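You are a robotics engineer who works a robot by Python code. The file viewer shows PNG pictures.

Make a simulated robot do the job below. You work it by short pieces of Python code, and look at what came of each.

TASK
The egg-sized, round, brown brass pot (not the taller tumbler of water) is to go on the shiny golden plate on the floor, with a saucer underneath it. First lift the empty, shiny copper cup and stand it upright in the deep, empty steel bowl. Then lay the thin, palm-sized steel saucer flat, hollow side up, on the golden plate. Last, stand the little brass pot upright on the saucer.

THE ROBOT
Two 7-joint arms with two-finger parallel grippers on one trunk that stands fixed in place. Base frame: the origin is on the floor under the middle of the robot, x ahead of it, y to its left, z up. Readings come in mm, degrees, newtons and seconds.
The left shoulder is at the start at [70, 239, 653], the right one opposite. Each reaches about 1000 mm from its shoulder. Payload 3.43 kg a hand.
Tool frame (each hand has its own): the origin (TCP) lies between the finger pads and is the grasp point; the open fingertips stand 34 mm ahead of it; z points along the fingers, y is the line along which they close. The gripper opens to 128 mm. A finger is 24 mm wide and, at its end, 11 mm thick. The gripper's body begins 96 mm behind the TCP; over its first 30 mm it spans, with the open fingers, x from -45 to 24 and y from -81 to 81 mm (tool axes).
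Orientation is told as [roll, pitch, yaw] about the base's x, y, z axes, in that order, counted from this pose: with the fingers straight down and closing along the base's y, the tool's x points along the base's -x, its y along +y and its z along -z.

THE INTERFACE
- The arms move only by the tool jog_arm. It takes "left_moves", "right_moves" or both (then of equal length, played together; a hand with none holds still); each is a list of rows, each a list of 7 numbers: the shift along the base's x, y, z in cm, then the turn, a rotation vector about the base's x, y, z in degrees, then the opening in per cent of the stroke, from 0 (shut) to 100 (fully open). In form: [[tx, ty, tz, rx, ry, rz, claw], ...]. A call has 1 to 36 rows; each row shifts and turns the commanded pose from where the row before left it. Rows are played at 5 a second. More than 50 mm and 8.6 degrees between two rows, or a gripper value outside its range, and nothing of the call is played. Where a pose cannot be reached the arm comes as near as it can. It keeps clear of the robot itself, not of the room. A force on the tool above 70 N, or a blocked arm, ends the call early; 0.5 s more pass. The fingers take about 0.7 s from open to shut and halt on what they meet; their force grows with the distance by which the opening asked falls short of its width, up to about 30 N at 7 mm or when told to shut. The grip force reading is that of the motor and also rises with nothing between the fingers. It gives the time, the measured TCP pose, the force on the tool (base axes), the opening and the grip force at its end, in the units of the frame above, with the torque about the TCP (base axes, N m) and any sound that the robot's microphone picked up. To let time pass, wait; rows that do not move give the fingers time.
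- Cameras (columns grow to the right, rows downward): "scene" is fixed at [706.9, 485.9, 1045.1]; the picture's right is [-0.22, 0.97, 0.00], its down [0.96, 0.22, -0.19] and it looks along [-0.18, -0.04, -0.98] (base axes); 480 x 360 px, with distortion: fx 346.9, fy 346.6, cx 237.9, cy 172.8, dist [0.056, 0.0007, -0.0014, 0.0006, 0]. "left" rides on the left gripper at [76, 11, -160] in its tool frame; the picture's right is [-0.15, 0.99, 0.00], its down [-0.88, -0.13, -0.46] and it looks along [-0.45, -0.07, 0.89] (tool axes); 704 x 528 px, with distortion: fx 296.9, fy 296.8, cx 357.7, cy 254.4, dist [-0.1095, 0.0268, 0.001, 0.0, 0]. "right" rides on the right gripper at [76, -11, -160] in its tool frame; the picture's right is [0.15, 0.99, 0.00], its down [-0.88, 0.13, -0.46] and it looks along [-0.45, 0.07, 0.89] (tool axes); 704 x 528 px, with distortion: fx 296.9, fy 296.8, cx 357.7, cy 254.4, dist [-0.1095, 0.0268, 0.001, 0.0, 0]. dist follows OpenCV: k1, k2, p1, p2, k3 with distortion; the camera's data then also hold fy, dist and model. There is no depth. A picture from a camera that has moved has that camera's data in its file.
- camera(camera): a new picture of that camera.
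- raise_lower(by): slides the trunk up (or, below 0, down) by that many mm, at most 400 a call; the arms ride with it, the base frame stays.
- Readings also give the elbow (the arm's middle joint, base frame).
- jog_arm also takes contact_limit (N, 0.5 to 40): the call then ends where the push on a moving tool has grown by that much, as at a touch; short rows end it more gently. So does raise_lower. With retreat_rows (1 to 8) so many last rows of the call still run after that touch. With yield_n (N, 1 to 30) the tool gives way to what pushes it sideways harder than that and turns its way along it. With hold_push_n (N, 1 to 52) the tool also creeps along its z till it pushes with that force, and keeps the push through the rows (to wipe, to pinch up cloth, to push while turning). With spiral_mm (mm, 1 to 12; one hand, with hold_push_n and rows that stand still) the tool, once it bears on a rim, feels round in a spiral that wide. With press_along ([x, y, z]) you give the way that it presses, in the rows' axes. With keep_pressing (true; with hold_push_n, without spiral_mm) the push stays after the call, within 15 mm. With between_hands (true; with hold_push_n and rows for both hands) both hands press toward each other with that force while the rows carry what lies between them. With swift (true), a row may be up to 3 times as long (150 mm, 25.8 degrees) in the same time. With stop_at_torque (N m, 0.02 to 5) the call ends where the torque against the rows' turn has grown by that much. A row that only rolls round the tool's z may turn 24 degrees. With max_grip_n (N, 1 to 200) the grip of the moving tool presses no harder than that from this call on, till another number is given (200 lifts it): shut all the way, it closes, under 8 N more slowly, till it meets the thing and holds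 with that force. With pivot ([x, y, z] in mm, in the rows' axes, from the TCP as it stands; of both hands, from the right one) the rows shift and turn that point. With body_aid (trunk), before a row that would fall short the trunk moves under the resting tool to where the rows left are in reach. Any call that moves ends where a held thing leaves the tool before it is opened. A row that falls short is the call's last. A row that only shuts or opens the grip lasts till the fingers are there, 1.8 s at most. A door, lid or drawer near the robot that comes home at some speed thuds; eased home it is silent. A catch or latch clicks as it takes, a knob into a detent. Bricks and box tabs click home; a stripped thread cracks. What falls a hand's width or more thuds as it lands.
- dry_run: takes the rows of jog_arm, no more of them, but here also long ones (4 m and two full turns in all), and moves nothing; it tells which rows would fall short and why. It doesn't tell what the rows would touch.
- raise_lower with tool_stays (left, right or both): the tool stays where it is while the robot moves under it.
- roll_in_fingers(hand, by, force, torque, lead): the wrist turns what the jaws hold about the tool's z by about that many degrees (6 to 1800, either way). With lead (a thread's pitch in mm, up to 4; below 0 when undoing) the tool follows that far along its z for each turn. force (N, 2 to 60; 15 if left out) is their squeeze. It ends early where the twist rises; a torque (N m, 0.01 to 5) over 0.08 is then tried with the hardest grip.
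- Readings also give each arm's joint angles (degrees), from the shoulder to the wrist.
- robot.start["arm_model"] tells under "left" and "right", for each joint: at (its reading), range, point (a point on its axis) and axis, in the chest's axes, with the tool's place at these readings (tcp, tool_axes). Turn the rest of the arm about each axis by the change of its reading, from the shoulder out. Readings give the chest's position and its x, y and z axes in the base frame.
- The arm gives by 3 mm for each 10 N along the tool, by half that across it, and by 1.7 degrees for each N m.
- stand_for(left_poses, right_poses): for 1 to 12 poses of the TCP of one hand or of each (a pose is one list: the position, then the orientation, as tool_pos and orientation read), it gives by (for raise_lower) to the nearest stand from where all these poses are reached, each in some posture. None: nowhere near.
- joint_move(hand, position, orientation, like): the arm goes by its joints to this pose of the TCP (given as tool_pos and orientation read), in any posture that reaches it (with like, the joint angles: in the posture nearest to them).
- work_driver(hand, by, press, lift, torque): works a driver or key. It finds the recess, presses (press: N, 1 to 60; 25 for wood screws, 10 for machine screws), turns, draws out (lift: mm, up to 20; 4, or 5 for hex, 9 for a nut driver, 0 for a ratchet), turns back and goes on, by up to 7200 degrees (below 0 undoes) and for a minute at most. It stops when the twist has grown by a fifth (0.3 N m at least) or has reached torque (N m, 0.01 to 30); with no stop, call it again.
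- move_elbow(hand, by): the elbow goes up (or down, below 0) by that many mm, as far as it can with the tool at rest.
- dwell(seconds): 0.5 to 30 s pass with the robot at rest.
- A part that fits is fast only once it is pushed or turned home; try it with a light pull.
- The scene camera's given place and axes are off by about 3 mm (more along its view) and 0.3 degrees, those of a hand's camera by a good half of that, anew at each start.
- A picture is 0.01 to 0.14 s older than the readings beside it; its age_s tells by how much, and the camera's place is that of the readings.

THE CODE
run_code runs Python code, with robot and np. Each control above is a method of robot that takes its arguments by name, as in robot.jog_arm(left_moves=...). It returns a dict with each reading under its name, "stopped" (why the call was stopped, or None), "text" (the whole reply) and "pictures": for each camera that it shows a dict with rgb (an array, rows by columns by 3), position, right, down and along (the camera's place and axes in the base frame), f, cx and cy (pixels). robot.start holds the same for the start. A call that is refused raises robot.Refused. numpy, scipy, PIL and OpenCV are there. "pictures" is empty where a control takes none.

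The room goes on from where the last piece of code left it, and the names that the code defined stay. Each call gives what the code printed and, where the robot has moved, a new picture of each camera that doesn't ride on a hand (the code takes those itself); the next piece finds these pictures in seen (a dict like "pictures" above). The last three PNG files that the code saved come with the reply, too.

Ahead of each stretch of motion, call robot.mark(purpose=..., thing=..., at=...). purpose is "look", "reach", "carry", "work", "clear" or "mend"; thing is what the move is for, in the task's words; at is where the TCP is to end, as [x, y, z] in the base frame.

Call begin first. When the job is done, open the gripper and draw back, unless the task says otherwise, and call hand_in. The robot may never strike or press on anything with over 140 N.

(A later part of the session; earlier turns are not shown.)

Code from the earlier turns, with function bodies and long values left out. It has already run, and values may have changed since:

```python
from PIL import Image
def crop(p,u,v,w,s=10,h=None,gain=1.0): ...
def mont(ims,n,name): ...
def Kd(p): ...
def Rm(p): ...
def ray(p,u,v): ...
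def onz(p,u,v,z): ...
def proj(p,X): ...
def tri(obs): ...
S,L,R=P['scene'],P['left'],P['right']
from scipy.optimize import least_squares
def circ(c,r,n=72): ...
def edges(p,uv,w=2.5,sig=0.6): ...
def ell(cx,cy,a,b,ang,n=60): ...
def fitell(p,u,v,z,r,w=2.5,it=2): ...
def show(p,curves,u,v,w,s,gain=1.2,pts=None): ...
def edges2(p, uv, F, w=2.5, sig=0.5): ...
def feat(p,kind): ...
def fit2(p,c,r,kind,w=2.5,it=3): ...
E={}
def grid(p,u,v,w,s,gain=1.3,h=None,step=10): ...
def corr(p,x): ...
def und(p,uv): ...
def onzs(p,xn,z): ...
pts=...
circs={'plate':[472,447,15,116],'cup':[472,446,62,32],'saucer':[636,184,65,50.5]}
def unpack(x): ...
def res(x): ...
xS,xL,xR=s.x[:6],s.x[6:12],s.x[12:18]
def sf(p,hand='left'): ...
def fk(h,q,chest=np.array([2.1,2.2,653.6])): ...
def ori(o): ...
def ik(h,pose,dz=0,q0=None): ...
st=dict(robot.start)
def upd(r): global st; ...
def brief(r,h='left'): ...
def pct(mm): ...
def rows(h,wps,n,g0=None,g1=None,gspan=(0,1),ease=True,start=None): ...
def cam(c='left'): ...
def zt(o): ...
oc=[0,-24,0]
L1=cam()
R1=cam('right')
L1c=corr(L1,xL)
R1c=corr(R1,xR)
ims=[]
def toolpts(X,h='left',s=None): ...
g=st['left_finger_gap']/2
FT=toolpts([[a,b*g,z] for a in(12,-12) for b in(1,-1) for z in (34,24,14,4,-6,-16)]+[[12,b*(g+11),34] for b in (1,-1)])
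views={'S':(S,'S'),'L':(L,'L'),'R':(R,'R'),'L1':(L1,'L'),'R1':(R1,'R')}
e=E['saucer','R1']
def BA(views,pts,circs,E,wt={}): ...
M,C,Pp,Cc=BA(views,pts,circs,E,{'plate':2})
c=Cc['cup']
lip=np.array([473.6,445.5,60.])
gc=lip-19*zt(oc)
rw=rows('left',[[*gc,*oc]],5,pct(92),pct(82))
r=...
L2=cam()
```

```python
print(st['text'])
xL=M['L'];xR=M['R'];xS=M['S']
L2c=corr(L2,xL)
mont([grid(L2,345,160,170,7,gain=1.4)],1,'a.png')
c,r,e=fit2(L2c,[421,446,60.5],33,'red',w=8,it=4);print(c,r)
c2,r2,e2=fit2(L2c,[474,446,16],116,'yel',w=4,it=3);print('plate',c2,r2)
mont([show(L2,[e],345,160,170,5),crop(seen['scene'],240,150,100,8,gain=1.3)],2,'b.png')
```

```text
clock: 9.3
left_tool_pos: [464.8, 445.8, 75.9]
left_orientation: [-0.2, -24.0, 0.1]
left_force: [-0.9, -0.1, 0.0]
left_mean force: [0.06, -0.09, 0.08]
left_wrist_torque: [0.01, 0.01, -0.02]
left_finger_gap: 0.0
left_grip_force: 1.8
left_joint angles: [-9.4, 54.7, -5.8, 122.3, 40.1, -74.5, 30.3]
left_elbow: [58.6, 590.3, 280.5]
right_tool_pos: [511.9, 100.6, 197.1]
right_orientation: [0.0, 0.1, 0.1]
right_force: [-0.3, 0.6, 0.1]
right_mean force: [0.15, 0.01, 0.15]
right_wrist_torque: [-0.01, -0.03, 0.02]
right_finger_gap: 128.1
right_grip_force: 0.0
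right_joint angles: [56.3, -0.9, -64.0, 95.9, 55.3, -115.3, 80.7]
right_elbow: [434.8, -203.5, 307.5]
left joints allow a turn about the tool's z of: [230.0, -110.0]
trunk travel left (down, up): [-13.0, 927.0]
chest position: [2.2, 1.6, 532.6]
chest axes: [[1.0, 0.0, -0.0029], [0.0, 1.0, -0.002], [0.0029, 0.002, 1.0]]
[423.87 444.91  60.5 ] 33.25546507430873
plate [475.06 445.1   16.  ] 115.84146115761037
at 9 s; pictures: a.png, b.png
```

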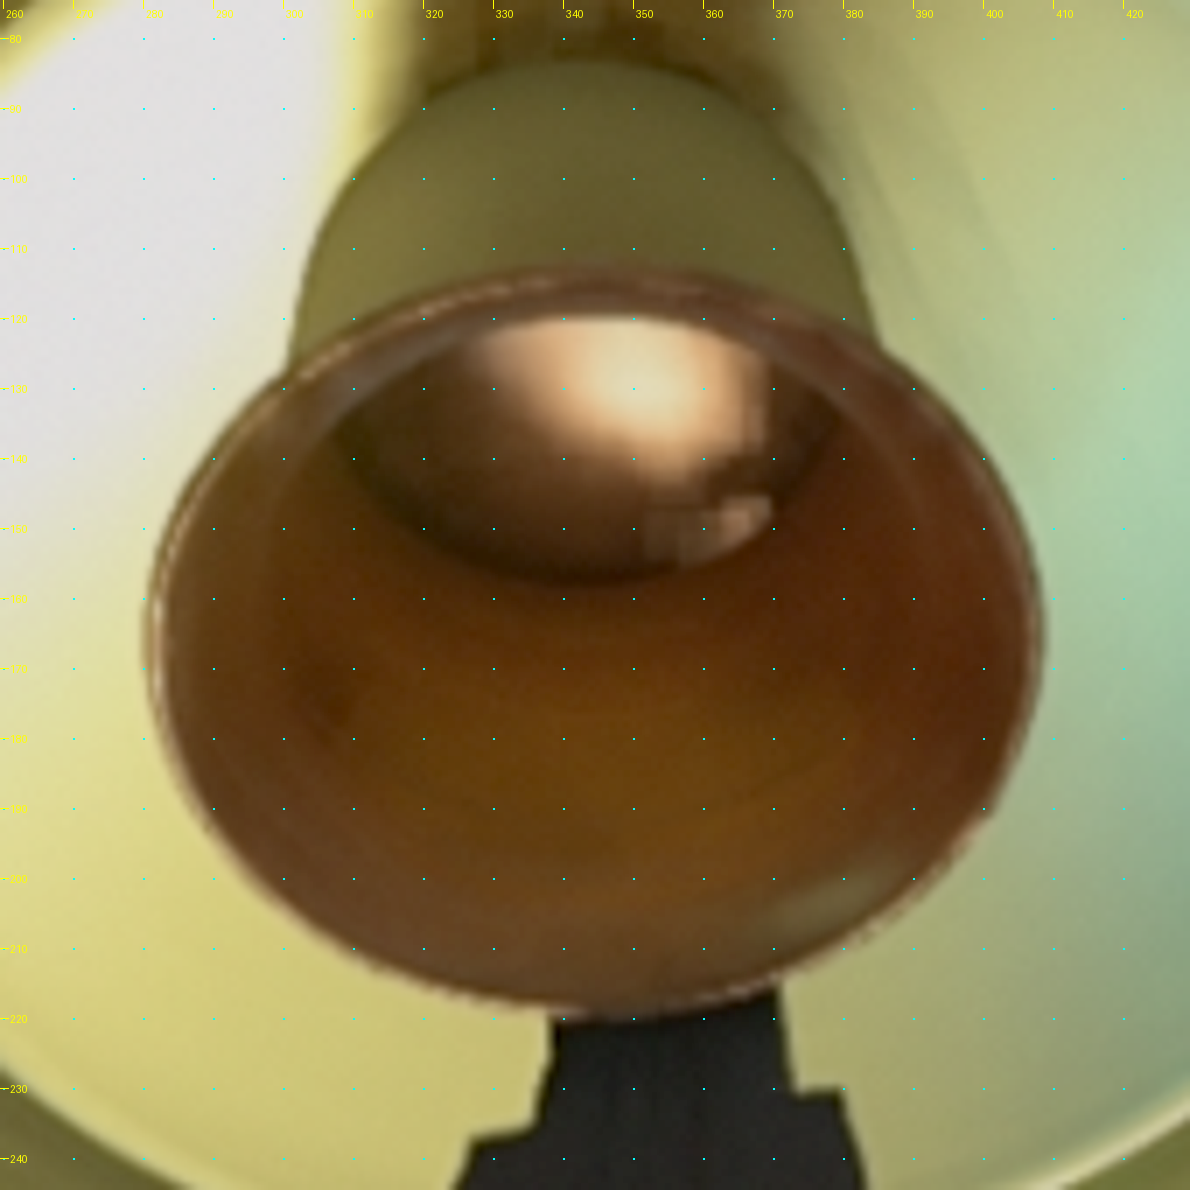

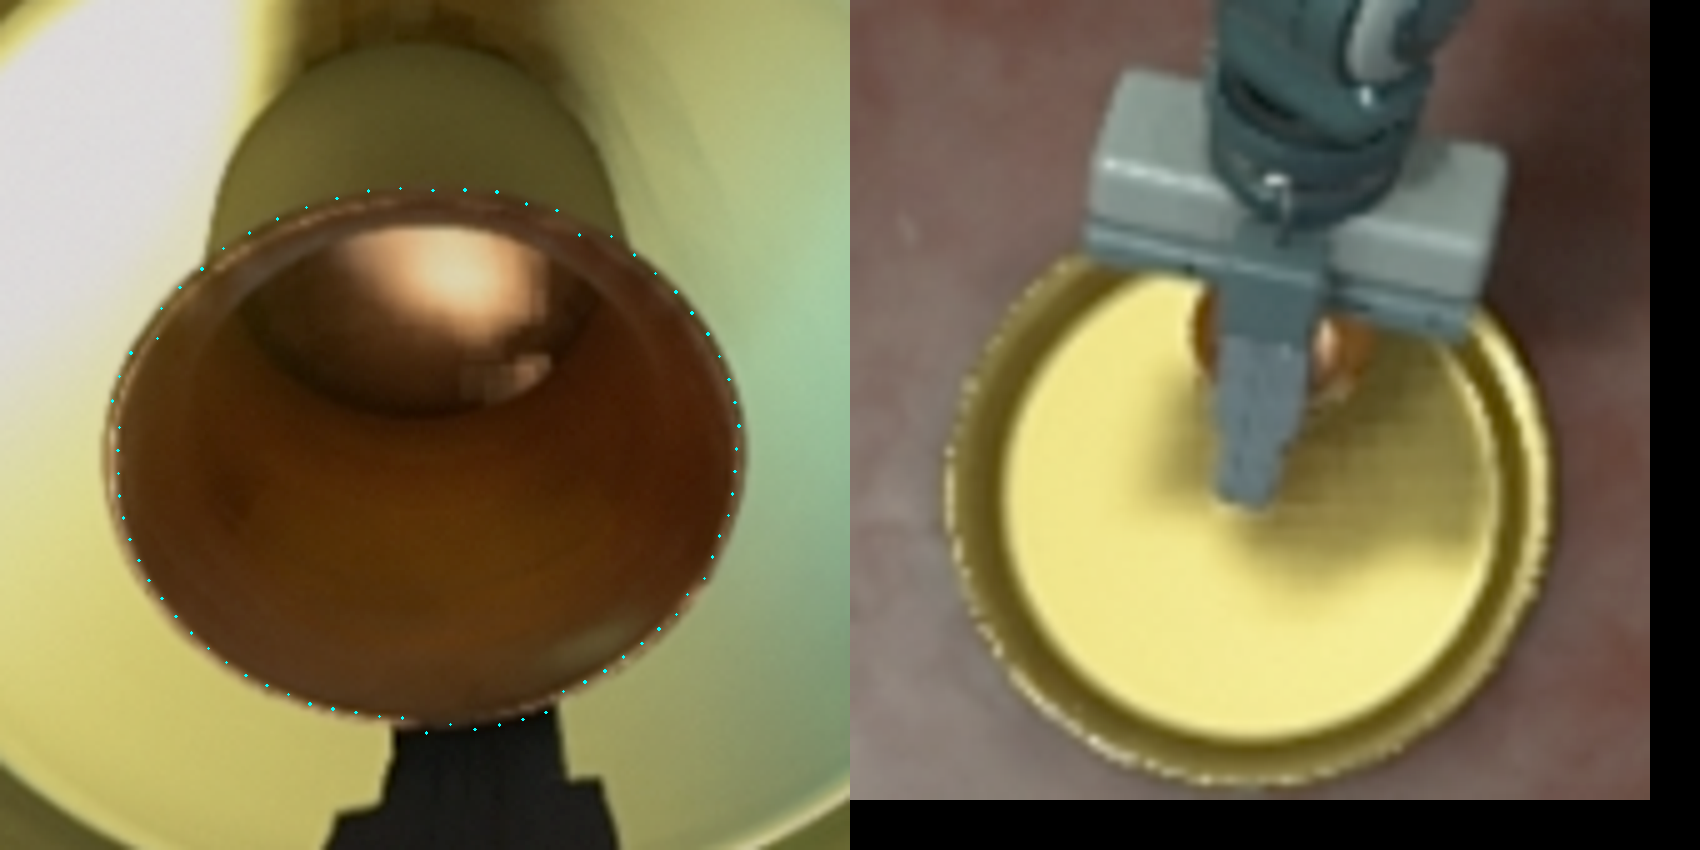

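```python
oc=[0,-16,0]
lip=np.array([423.9,445.0,60.3]);gc=lip-9.5*zt(oc)
ob=[0,-16,16];gb=np.array([820,467,59.])-9.5*zt(ob)
print(gc,gb,ik('left',np.r_[gb,ob],-121))
robot.mark(purpose='mend',thing='copper cup',at=[float(v) for v in gc])
rw=[[0,0,0,0,0,0,pct(88)]]+rows('left',[[*gc,*oc]],5,pct(88))
test=rw+rows('left',[[*(gb+[-20,-5,80]),*ob],[*gb,*ob]],20,pct(88),start=[*gc,*oc])
d=robot.dry_run(left_moves=test)['text'];print(d)
if 'every row is in reach' in d:
    r=upd(robot.jog_arm(left_moves=rw));brief(r)
    L3=cam();Image.fromarray(L3['rgb']).resize((1408,1056),Image.BICUBIC).save('a.png')
    c,rr,e=fit2(corr(L3,xL),[424,445,60.5],33.3,'red',w=4,it=3);print(c,rr)
    print('lip in tool',(c-st['left_tool_pos'])@ori(st['left_orientation']))
```

```text
[421.28 445.    69.43] [817.48 466.28  68.13] (array([ 58.14,  23.13, -28.55,  31.66,  33.21, -70.02,  10.64]), np.float64(0.0015351029398241425))
max step 1.24 2.25
max step 3.64 1.66
every row is in reach
t 11.6 stop None pos [421.2, 444.6, 67.3] ori [0.3, -16.4, 0.0] F [-0.2, 0.0, -0.5] T [-0.01, 0.0, 0.01] gap 87.7 grip 0.1 q [-12.1, 57.2, -5.8, 124.7, 43.7, -79.6, 32.2] chest [2.1, 1.6, 532.6]
[423.8  444.32  60.5 ] 33.19951190060479
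lip in tool [-0.58 -0.31  7.26]
at 12 s; pictures: scene, a.png
```

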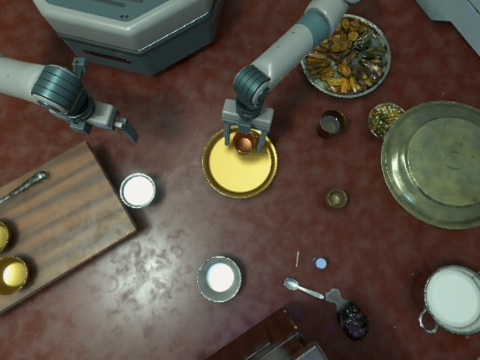

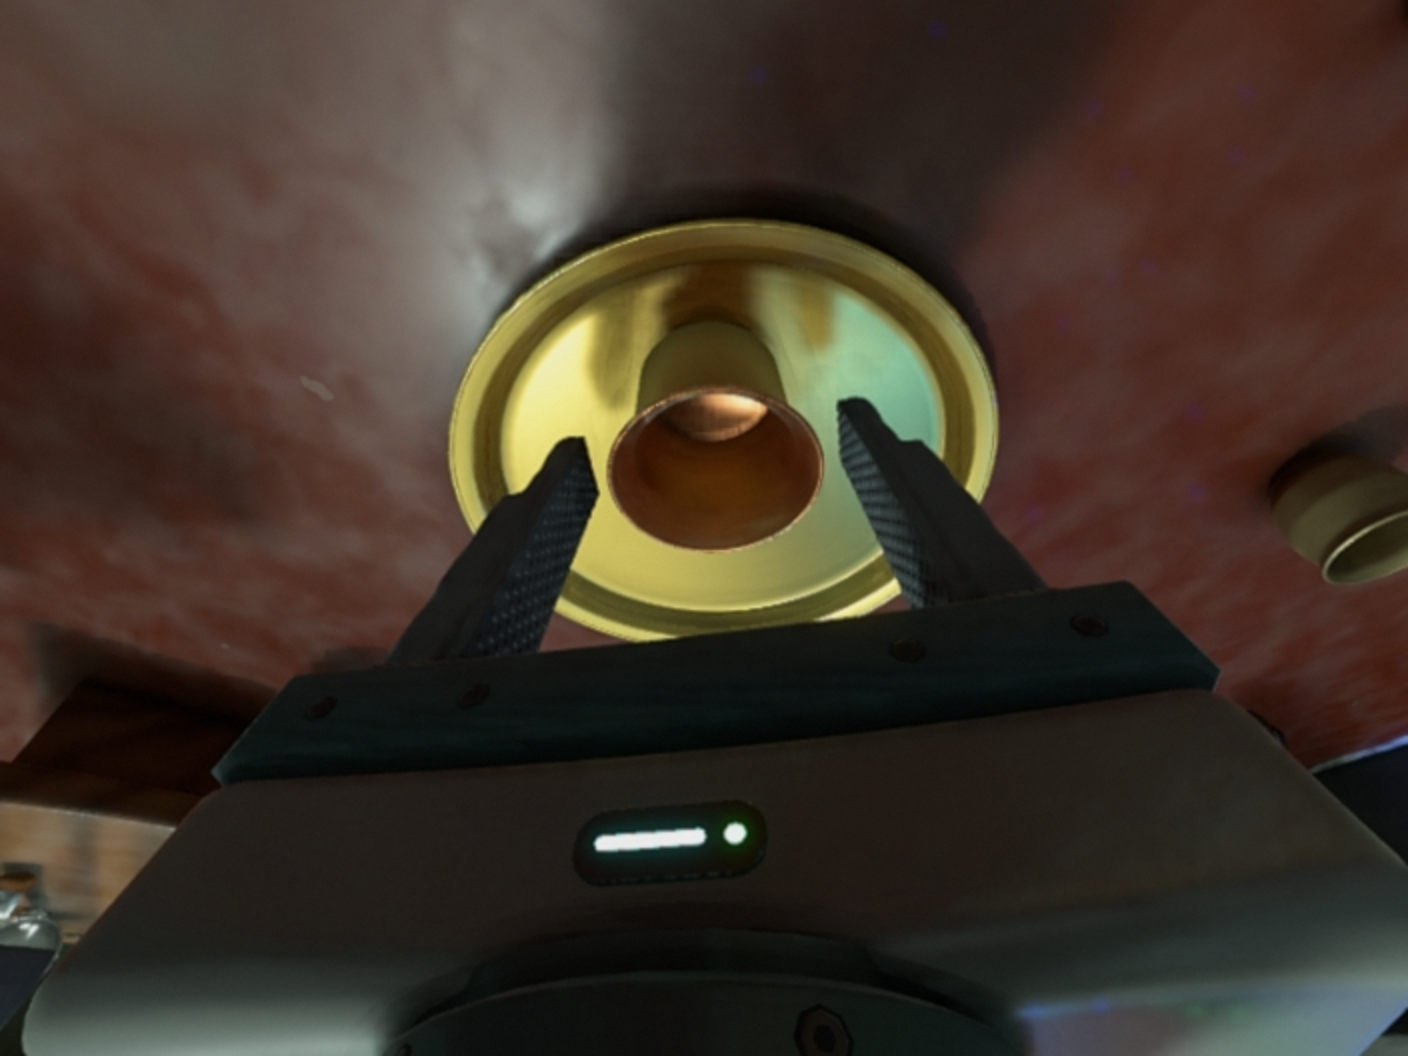

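```python
G=pct(62.5)
r=upd(robot.jog_arm(left_moves=[[0,0,0,0,0,0,pct(76)],[0,0,0,0,0,0,G]],max_grip_n=12));brief(r)
L4=cam();Image.fromarray(L4['rgb']).resize((1408,1056),Image.BICUBIC).save('a.png')
c,rr,e=fit2(corr(L4,xL),[424,445,60.5],33.3,'red',w=5,it=3);print(c,rr)
print('lip in tool',(c-st['left_tool_pos'])@ori(st['left_orientation']))
```

```text
t 12.9 stop None pos [421.3, 444.8, 67.5] ori [0.0, -16.1, 0.1] F [-0.6, 0.1, 0.9] T [0.05, 0.0, 0.0] gap 67.4 grip 10.3 q [-11.9, 57.3, -5.8, 124.5, 44.3, -79.6, 32.1] chest [2.1, 1.6, 532.6]
[423.74 443.23  60.5 ] 33.44419912978886
lip in tool [-0.4  -1.58  7.4 ]
at 13 s; pictures: scene, a.png
```

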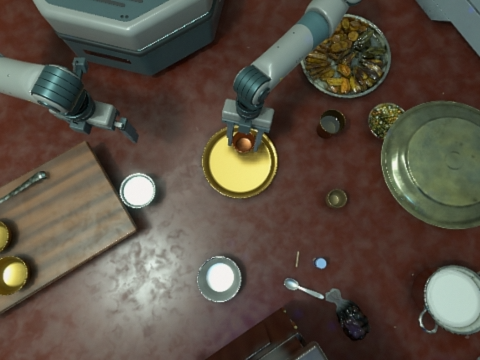

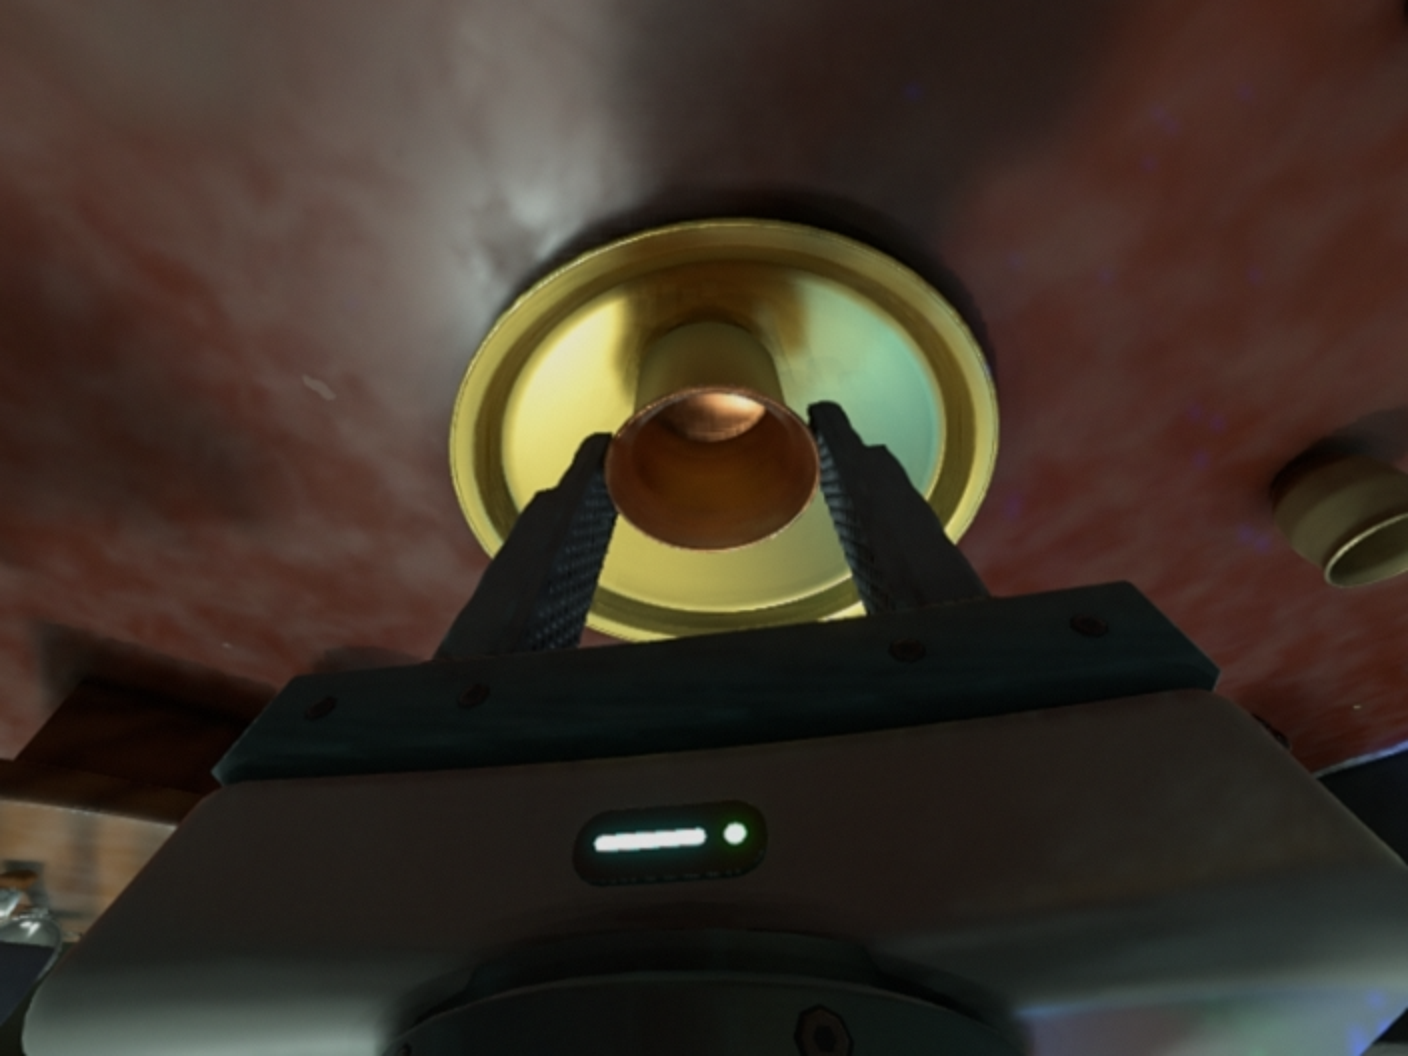

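```python
off=np.array([-0.4,0,7.4])
gb=np.array([820,467,60.])-ori(ob)@off
robot.mark(purpose='carry',thing='copper cup',at=[float(v) for v in gb])
rw=rows('left',[[432,445,115,0,-16,0],[520,449,160,0,-16,4],[730,461,165,0,-16,13],[gb[0]-3,gb[1],148,*ob]],16,G)
r=upd(robot.jog_arm(left_moves=rw));brief(r)
L5=cam();Image.fromarray(L5['rgb']).resize((1408,1056),Image.BICUBIC).save('a.png')
```

```text
max step 4.01 1.83
t 16.6 stop None pos [815.2, 467.3, 149.2] ori [0.0, -16.3, 15.7] F [0.1, 0.5, -0.6] T [0.0, 0.02, 0.0] gap 67.3 grip 10.5 q [58.7, 28.2, -29.8, 47.2, 35.6, -82.3, 15.7] chest [2.2, 1.9, 532.4]
at 17 s; pictures: scene, a.png
```

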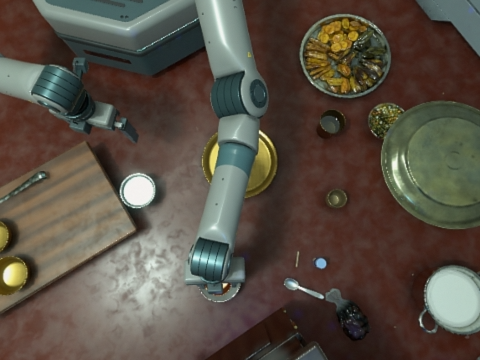

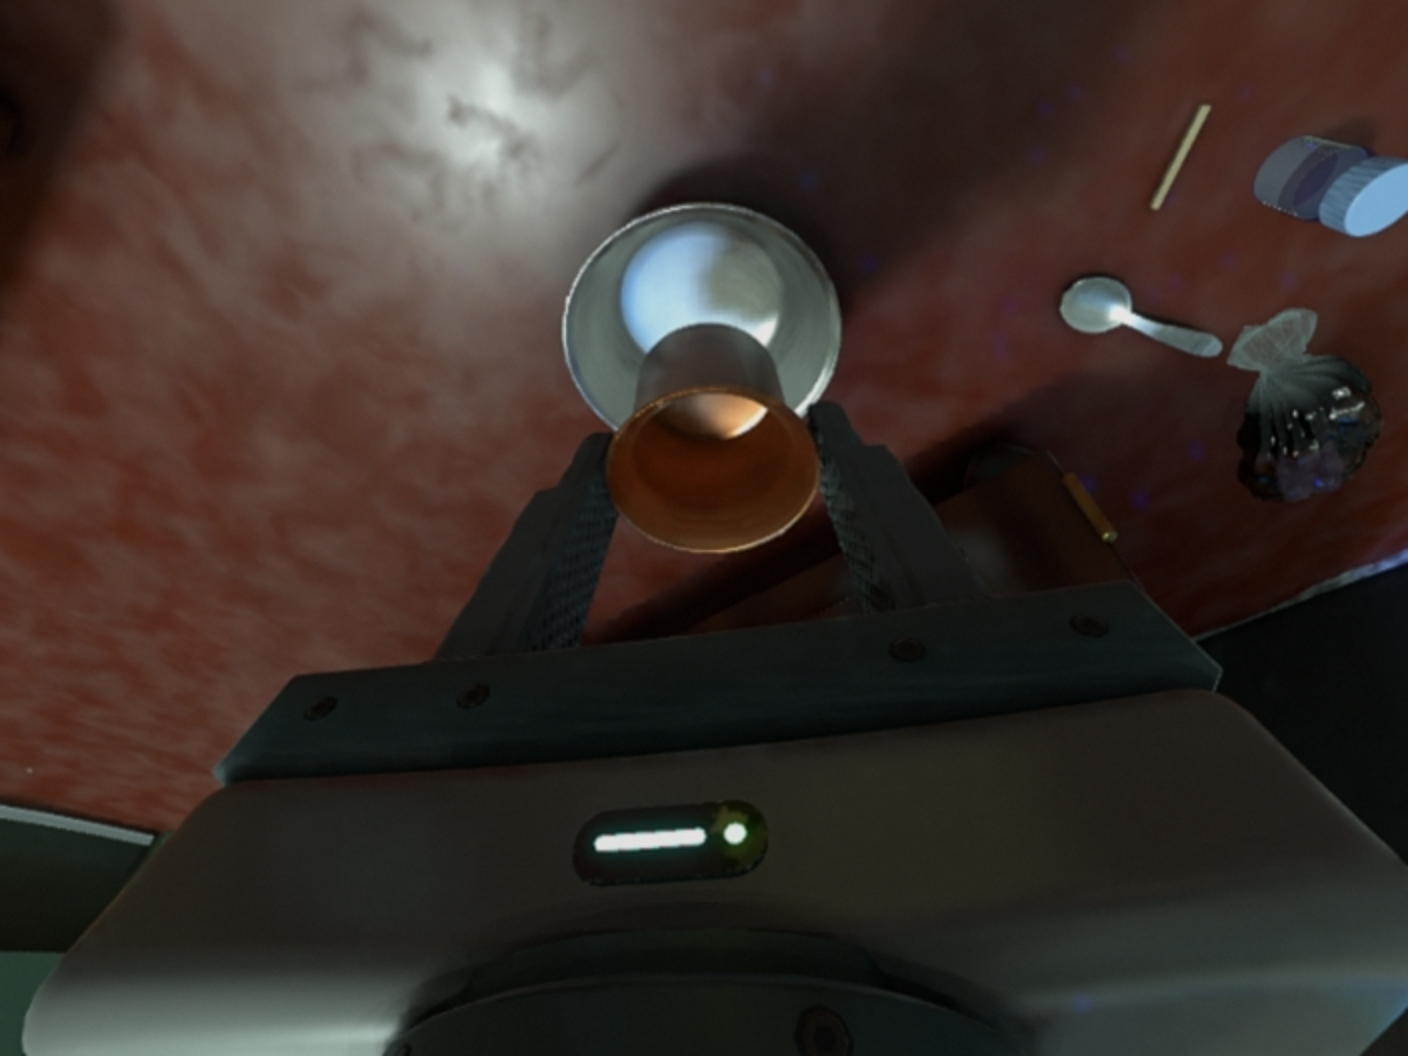

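```python
xL=M['L']+np.array([1.3,0,0,0,0,0])
L5c=corr(L5,xL)
def fitarc(p,c,r,kind,keep,w=3,it=3):
    c=np.array(c,float);z=c[2];F=feat(p,kind)
    for i in range(it):
        e=edges2(p,proj(p,circ(c,r)),F,w);e=e[keep(e)]
        W=np.array([onz(p,a,b,z) for a,b in e])
        s=least_squares(lambda x:np.hypot(W[:,0]-x[0],W[:,1]-x[1])-x[2],[c[0],c[1],r],loss='soft_l1',f_scale=.5)
        c=np.array([s.x[0],s.x[1],z]);r=s.x[2];w=max(1.5,w*.7)
    return c,r,e
c,rr,e=fitarc(L5c,[820,467,50],60.5,'lum',lambda e:e[:,1]<198,w=6);print(c,rr)
for z in (35,40,45,50,55):
    W=np.array([onz(L5c,a,b,z) for a,b in e]);s=least_squares(lambda x:np.hypot(W[:,0]-x[0],W[:,1]-x[1])-x[2],[820,467,60],loss='soft_l1',f_scale=.5);print(z,s.x,s.cost)
c2,r2,e2=fitarc(L5c,[820,467,2],39,'lum',lambda e:e[:,1]<165,w=5);print(c2,r2)
for uv in [(603,52.5),(577.3,104)]: print(onz(L5c,*uv,2))
mont([show(L5,[e,e2],352,165,170,6)],1,'a.png')
```

```text
[822.5  466.96  50.  ] 59.9817797746391
35 [830.35 468.25  63.84] 1.1548984102186766
40 [827.74 467.82  62.56] 1.1121264472409114
45 [825.12 467.39  61.27] 1.0700007766819097
50 [822.5  466.96  59.98] 1.0285311722126358
55 [819.89 466.53  58.7 ] 0.987727493122361
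[824.16 467.64   2.  ] 39.6065994304485
[701.51 674.88   2.  ]
[745.08 677.57   2.  ]
at 17 s; pictures: a.png
```

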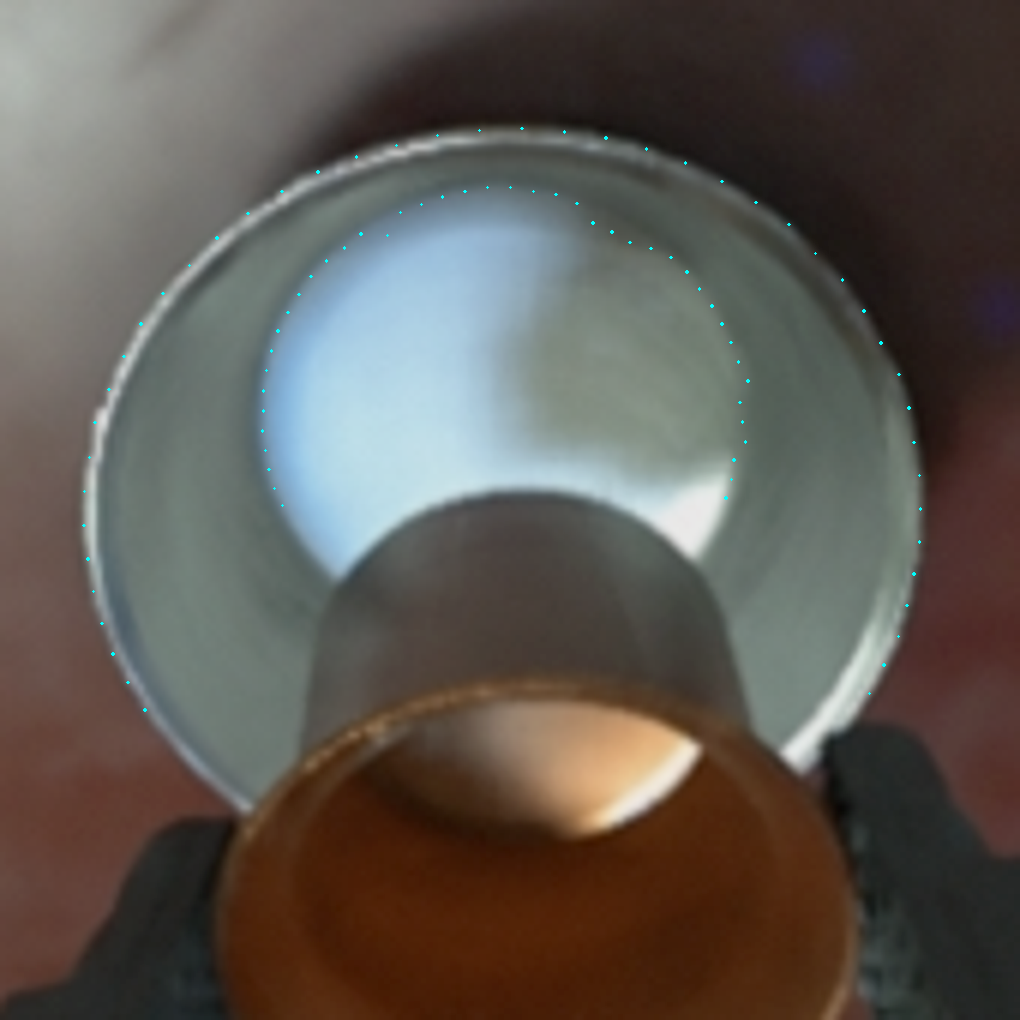

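```python
gb=np.array([821.5,467.3,60.])-ori(ob)@off
robot.mark(purpose='carry',thing='copper cup',at=[float(v) for v in gb])
r=upd(robot.jog_arm(left_moves=rows('left',[[gb[0],gb[1],77,*ob]],5,G)));brief(r)
dz=(st['left_tool_pos'][2]-63.5)/10
r=upd(robot.jog_arm(left_moves=[[0,0,-dz/6,0,0,0,G]]*6,contact_limit=2.5));brief(r)
L6=cam();Image.fromarray(L6['rgb']).resize((1408,1056),Image.BICUBIC).save('a.png')
print(r['text'])
```

```text
max step 2.04 0.12
t 18.7 stop None pos [818.6, 466.8, 76.8] ori [0.3, -16.0, 16.1] F [0.0, -0.2, -0.5] T [-0.01, -0.02, -0.02] gap 67.3 grip 10.2 q [58.2, 24.3, -30.0, 34.5, 34.2, -71.8, 12.2] chest [2.2, 1.8, 532.4]
t 20.4 stop stopped in row 6 (left hand): the force on the tool changed by as much as was asked; the commanded pose now lies on the row's line, as far along as the tool got pos [818.0, 466.1, 68.1] ori [0.2, -16.0, 16.1] F [1.0, -0.8, -1.1] T [0.01, -0.05, -0.02] gap 67.3 grip 10.4 q [58.4, 23.7, -30.0, 32.6, 34.0, -70.4, 11.5] chest [2.2, 1.8, 532.4]
clock: 20.4
left_tool_pos: [818.0, 466.1, 68.1]
left_orientation: [0.2, -16.0, 16.1]
left_force: [1.0, -0.8, -1.1]
left_wrist_torque: [0.01, -0.05, -0.02]
left_finger_gap: 67.3
left_grip_force: 10.4
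left_joint angles: [58.4, 23.7, -30.0, 32.6, 34.0, -70.4, 11.5]
left_elbow: [424.8, 396.5, 347.5]
right_tool_pos: [511.9, 100.6, 197.1]
right_orientation: [0.0, 0.1, 0.1]
right_force: [-0.5, -0.2, 0.5]
right_wrist_torque: [0.01, 0.02, -0.01]
right_finger_gap: 128.1
right_grip_force: 0.0
right_joint angles: [56.3, -0.9, -64.0, 96.0, 55.3, -115.4, 80.8]
right_elbow: [434.8, -203.5, 307.5]
left joints allow a turn about the tool's z of: [190.0, -170.0]
trunk travel left (down, up): [-13.0, 927.0]
chest position: [2.2, 1.8, 532.4]
chest axes: [[1.0, 0.0, -0.0046], [0.0, 1.0, -0.0016], [0.0046, 0.0016, 1.0]]
stopped in row 6 (left hand): the force on the tool changed by as much as was asked; the commanded pose now lies on the row's line, as far along as the tool got
at 20 s; pictures: scene, a.png
```

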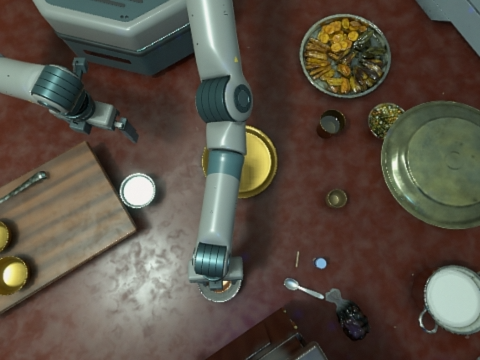

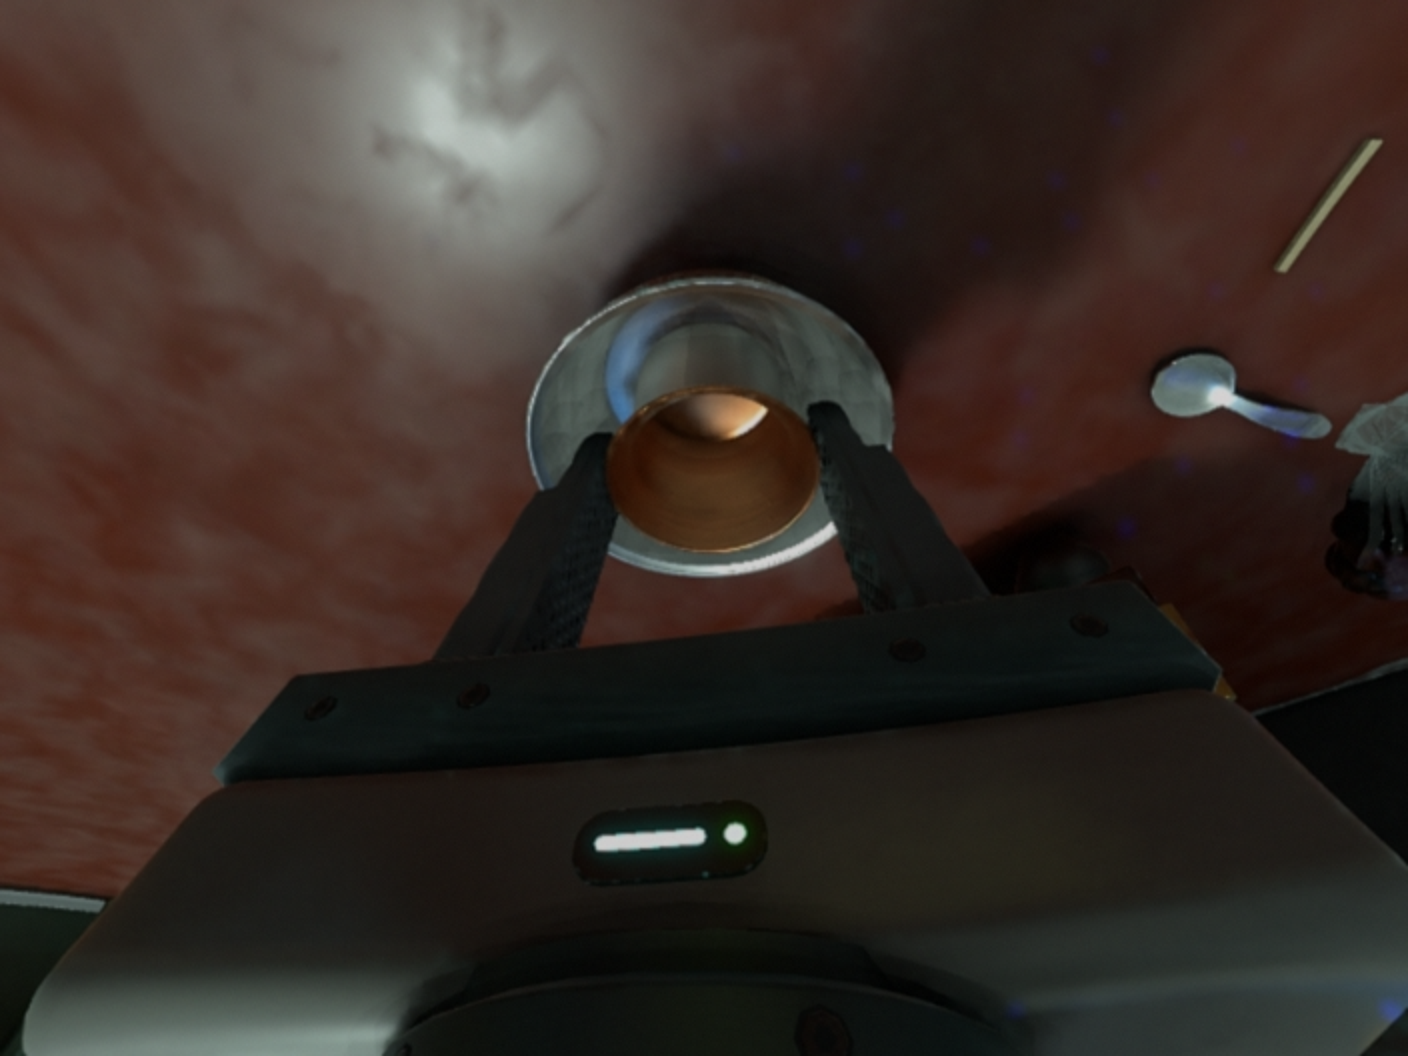

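```python
p0=np.array(st['left_tool_pos']);up=p0-55*zt(ob)
os_=[0,0,-45];pre=[636,184.5,148]
rw1=[[0,0,0,0,0,0,pct(74)]]+rows('left',[[*up,*ob]],3,pct(74))
rw2=rows('left',[[770,420,160,0,-12,6],[660,225,170,0,-2,-38],[*pre,*os_]],15,pct(74),pct(120),gspan=(.1,.7),start=[*up,*ob])
rr2=rows('right',[[470,-70,215,0,0,0]],8,100);rr2+=[[0,0,0,0,0,0,100]]*(len(rw2)-len(rr2))
d=robot.dry_run(left_moves=rw1+rw2,right_moves=[[0,0,0,0,0,0,100]]*len(rw1)+rr2)['text'];print(d)
```

```text
max step 2.52 0.11
max step 3.4 7.12
max step 3.09 0.02
every row is in reach
at 20 s; pictures: scene
```

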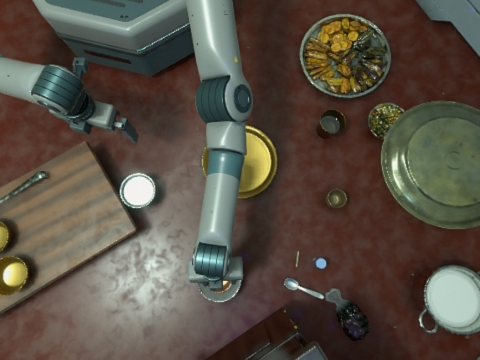

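```python
robot.mark(purpose='clear',thing='copper cup',at=[float(v) for v in up])
r=upd(robot.jog_arm(left_moves=rw1));brief(r)
if not r['stopped'] and r['left_finger_gap']>72:
    robot.mark(purpose='reach',thing='steel saucer',at=[636,184.5,93])
    rw2=rows('left',[[770,420,160,0,-12,6],[660,225,170,0,-2,-38],[*pre,*os_]],15,pct(74),pct(120),gspan=(.1,.7))
    r=upd(robot.jog_arm(left_moves=rw2,right_moves=rr2));brief(r);brief(r,'right')
    L7=cam();R7=cam('right')
    Image.fromarray(L7['rgb']).resize((1408,1056),Image.BICUBIC).save('a.png')
    Image.fromarray(R7['rgb']).resize((1408,1056),Image.BICUBIC).save('b.png')
```

```text
t 21.7 stop None pos [804.6, 462.2, 121.5] ori [0.2, -16.0, 16.1] F [-0.2, 0.5, -0.5] T [-0.02, -0.01, 0.01] gap 74.2 grip 0.0 q [55.4, 27.9, -28.8, 49.1, 34.4, -81.4, 17.1] chest [2.1, 1.9, 532.4]
max step 3.4 7.12
t 25.7 stop None pos [636.1, 185.3, 149.2] ori [-0.2, 0.1, -45.0] F [0.2, 0.4, -0.8] T [0.01, -0.01, 0.02] gap 120.2 grip 0.0 q [55.2, 28.4, -56.6, 91.0, 59.2, -103.5, 4.8] chest [2.8, 0.4, 533.3]
t 25.7 stop None pos [469.6, -71.1, 215.9] ori [0.0, 0.1, 0.1] F [-0.3, -0.1, 0.1] T [-0.01, -0.01, -0.02] gap 128.1 grip 0.1 q [71.6, 27.1, -81.5, 121.2, 75.8, -98.4, 91.8] chest [2.8, 0.4, 533.3]
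at 26 s; pictures: scene, a.png, b.png
```

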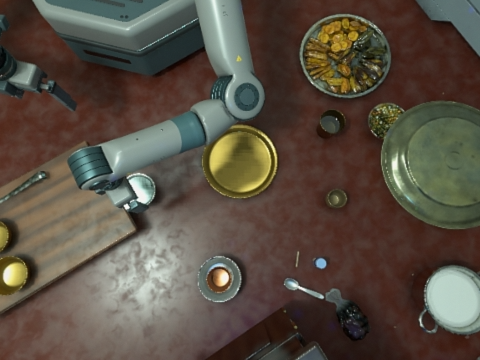

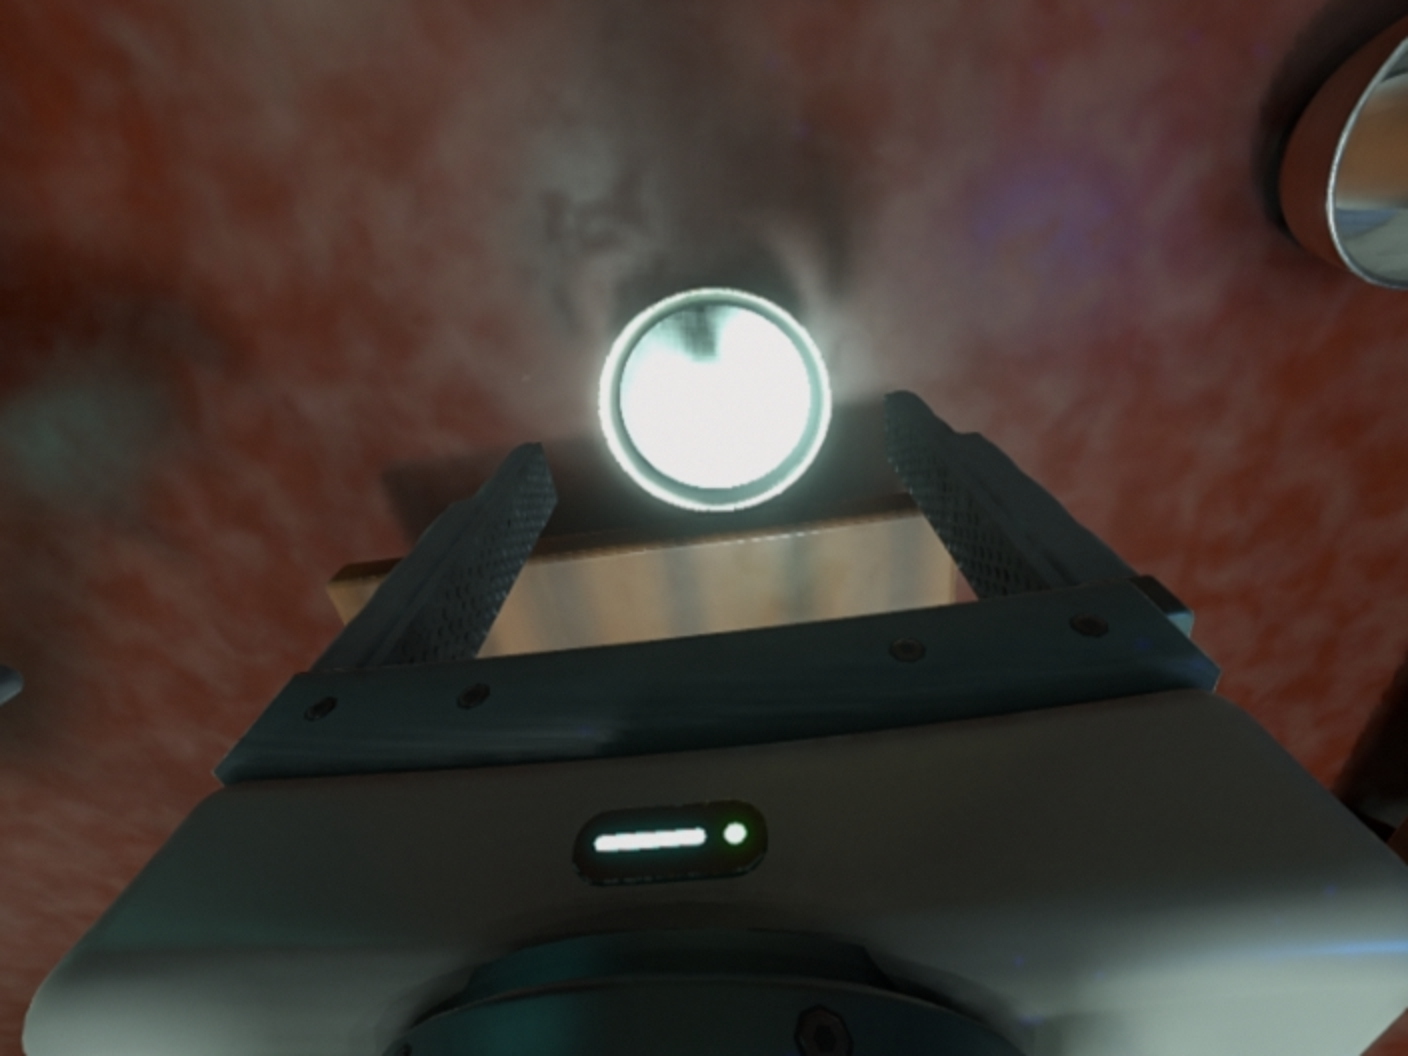

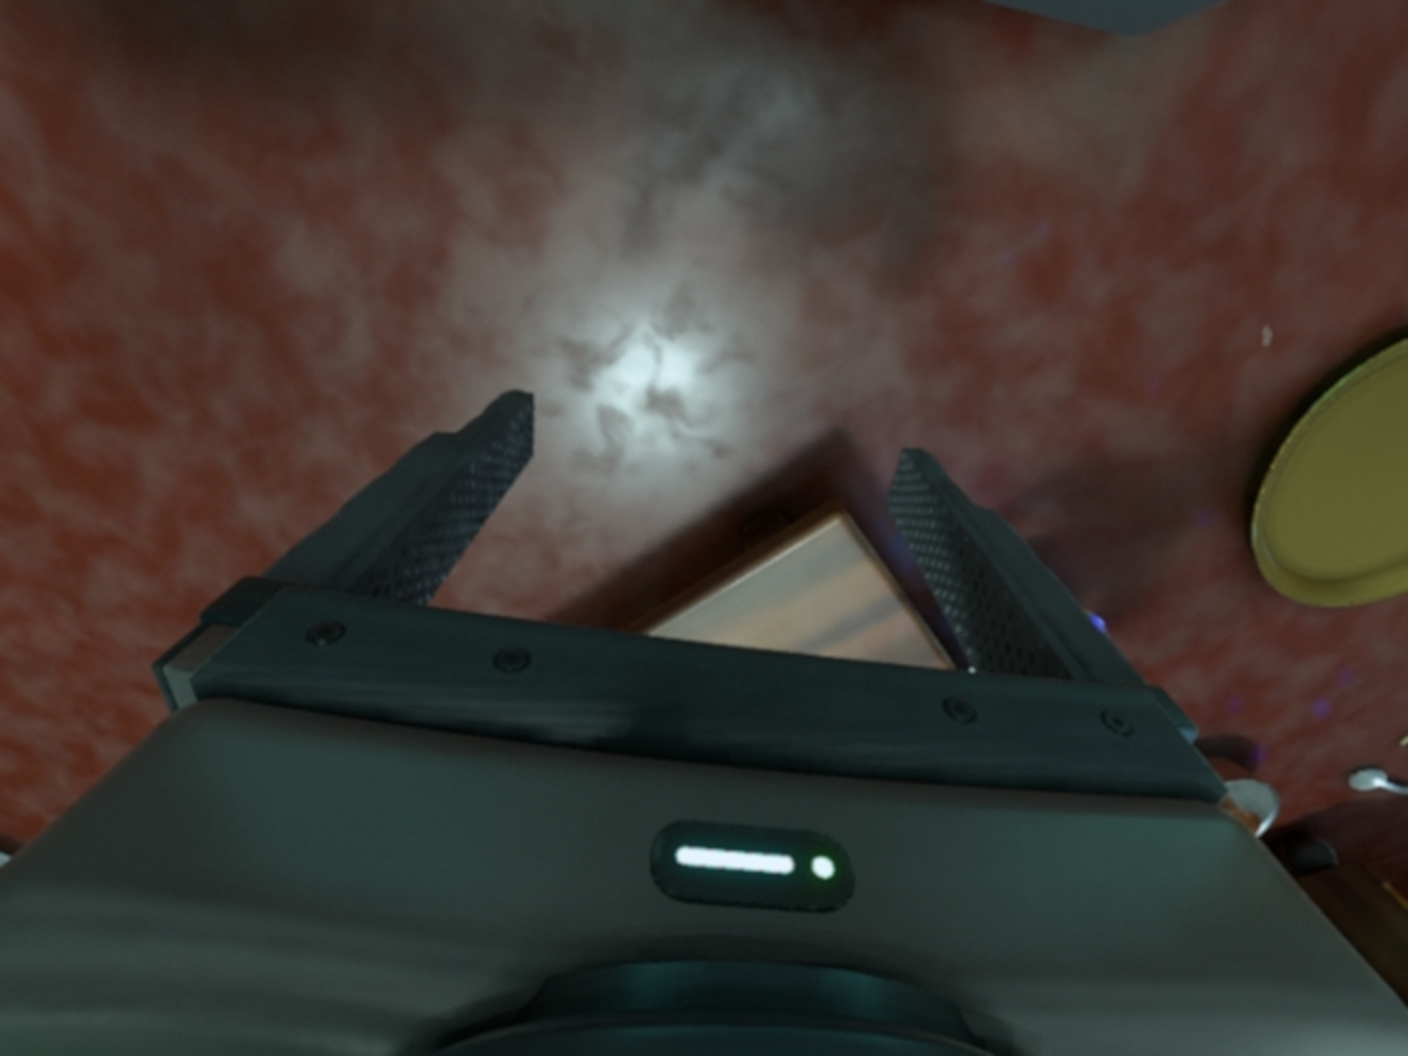

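```python
L7c=corr(L7,xL)
c,rr,e=fit2(L7c,[636,184.3,64.4],50.3,'lum',w=3);print('rim',c,rr);E['saucer','L7']=e
c2,r2,e2=fitarc(L7c,[636,184.3,56],42,'lum',lambda e:e[:,1]>185,w=4);print('floor',c2,r2)
for z in (52,54,56,58,60):
    W=np.array([onz(L7c,a,b,z) for a,b in e2]);s=least_squares(lambda x:np.hypot(W[:,0]-x[0],W[:,1]-x[1])-x[2],[636,184,42],loss='soft_l1',f_scale=.5);print(z,s.x,s.cost)
c3,r3,e3=fitarc(corr(R1,xR),[636,184.3,56],42,'lum',lambda e:(e[:,1]>288)&(e[:,1]<323),w=3);print('floor R1',c3,r3)
views['L7']=(L7,'L')
M2,C2,Pp2,Cc2=BA(views,pts,circs,E,{'plate':2})
print('in tool',(c-st['left_tool_pos'])@ori(st['left_orientation']))
mont([show(L7,[e,e2],357,200,140,7,gain=.7),show(L1,[proj(corr(L1,xL),circ([636,184.3,z],r_)) for z,r_ in[(64.4,50.3),(57,42),(0,30)]],190,305,100,9,gain=2)],2,'a.png')
```

```text
rim [638.84 181.75  64.4 ] 50.13390514113406
floor [638.83 182.18  56.  ] 42.31047617009739
52 [639.53 181.2   42.97] 0.3725598884182497
54 [639.18 181.69  42.64] 0.3670570647796054
56 [638.83 182.18  42.31] 0.3615908060652088
58 [638.48 182.67  41.98] 0.3561612233839572
60 [638.13 183.16  41.65] 0.35076842784051676
floor R1 [636.11 184.15  56.  ] 41.52863690981035
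cost 42.61327395942977 {'S': array([ 2.03, -0.61, -3.52,  0.1 ,  0.25, -0.19]), 'L': array([-0.67,  0.84, -3.25,  0.01, -0.08,  0.05]), 'R': array([-2.28, -1.88, -0.12, -0.01, -0.07, -0.06])}
plate [473.67 445.4   14.96 117.17] [1.47 1.56 1.67 0.65]
cup [472.97 444.88  59.41  33.08] [1.31 1.44 1.29 0.2 ]
saucer [635.96 182.2   63.71  50.4 ] [1.33 1.16 1.47 0.27]
potrim [525.54 744.71  50.53  27.51] [1.61 2.25 1.62 0.28]
in tool [-4.6  -0.28 84.79]
at 26 s; pictures: a.png
```

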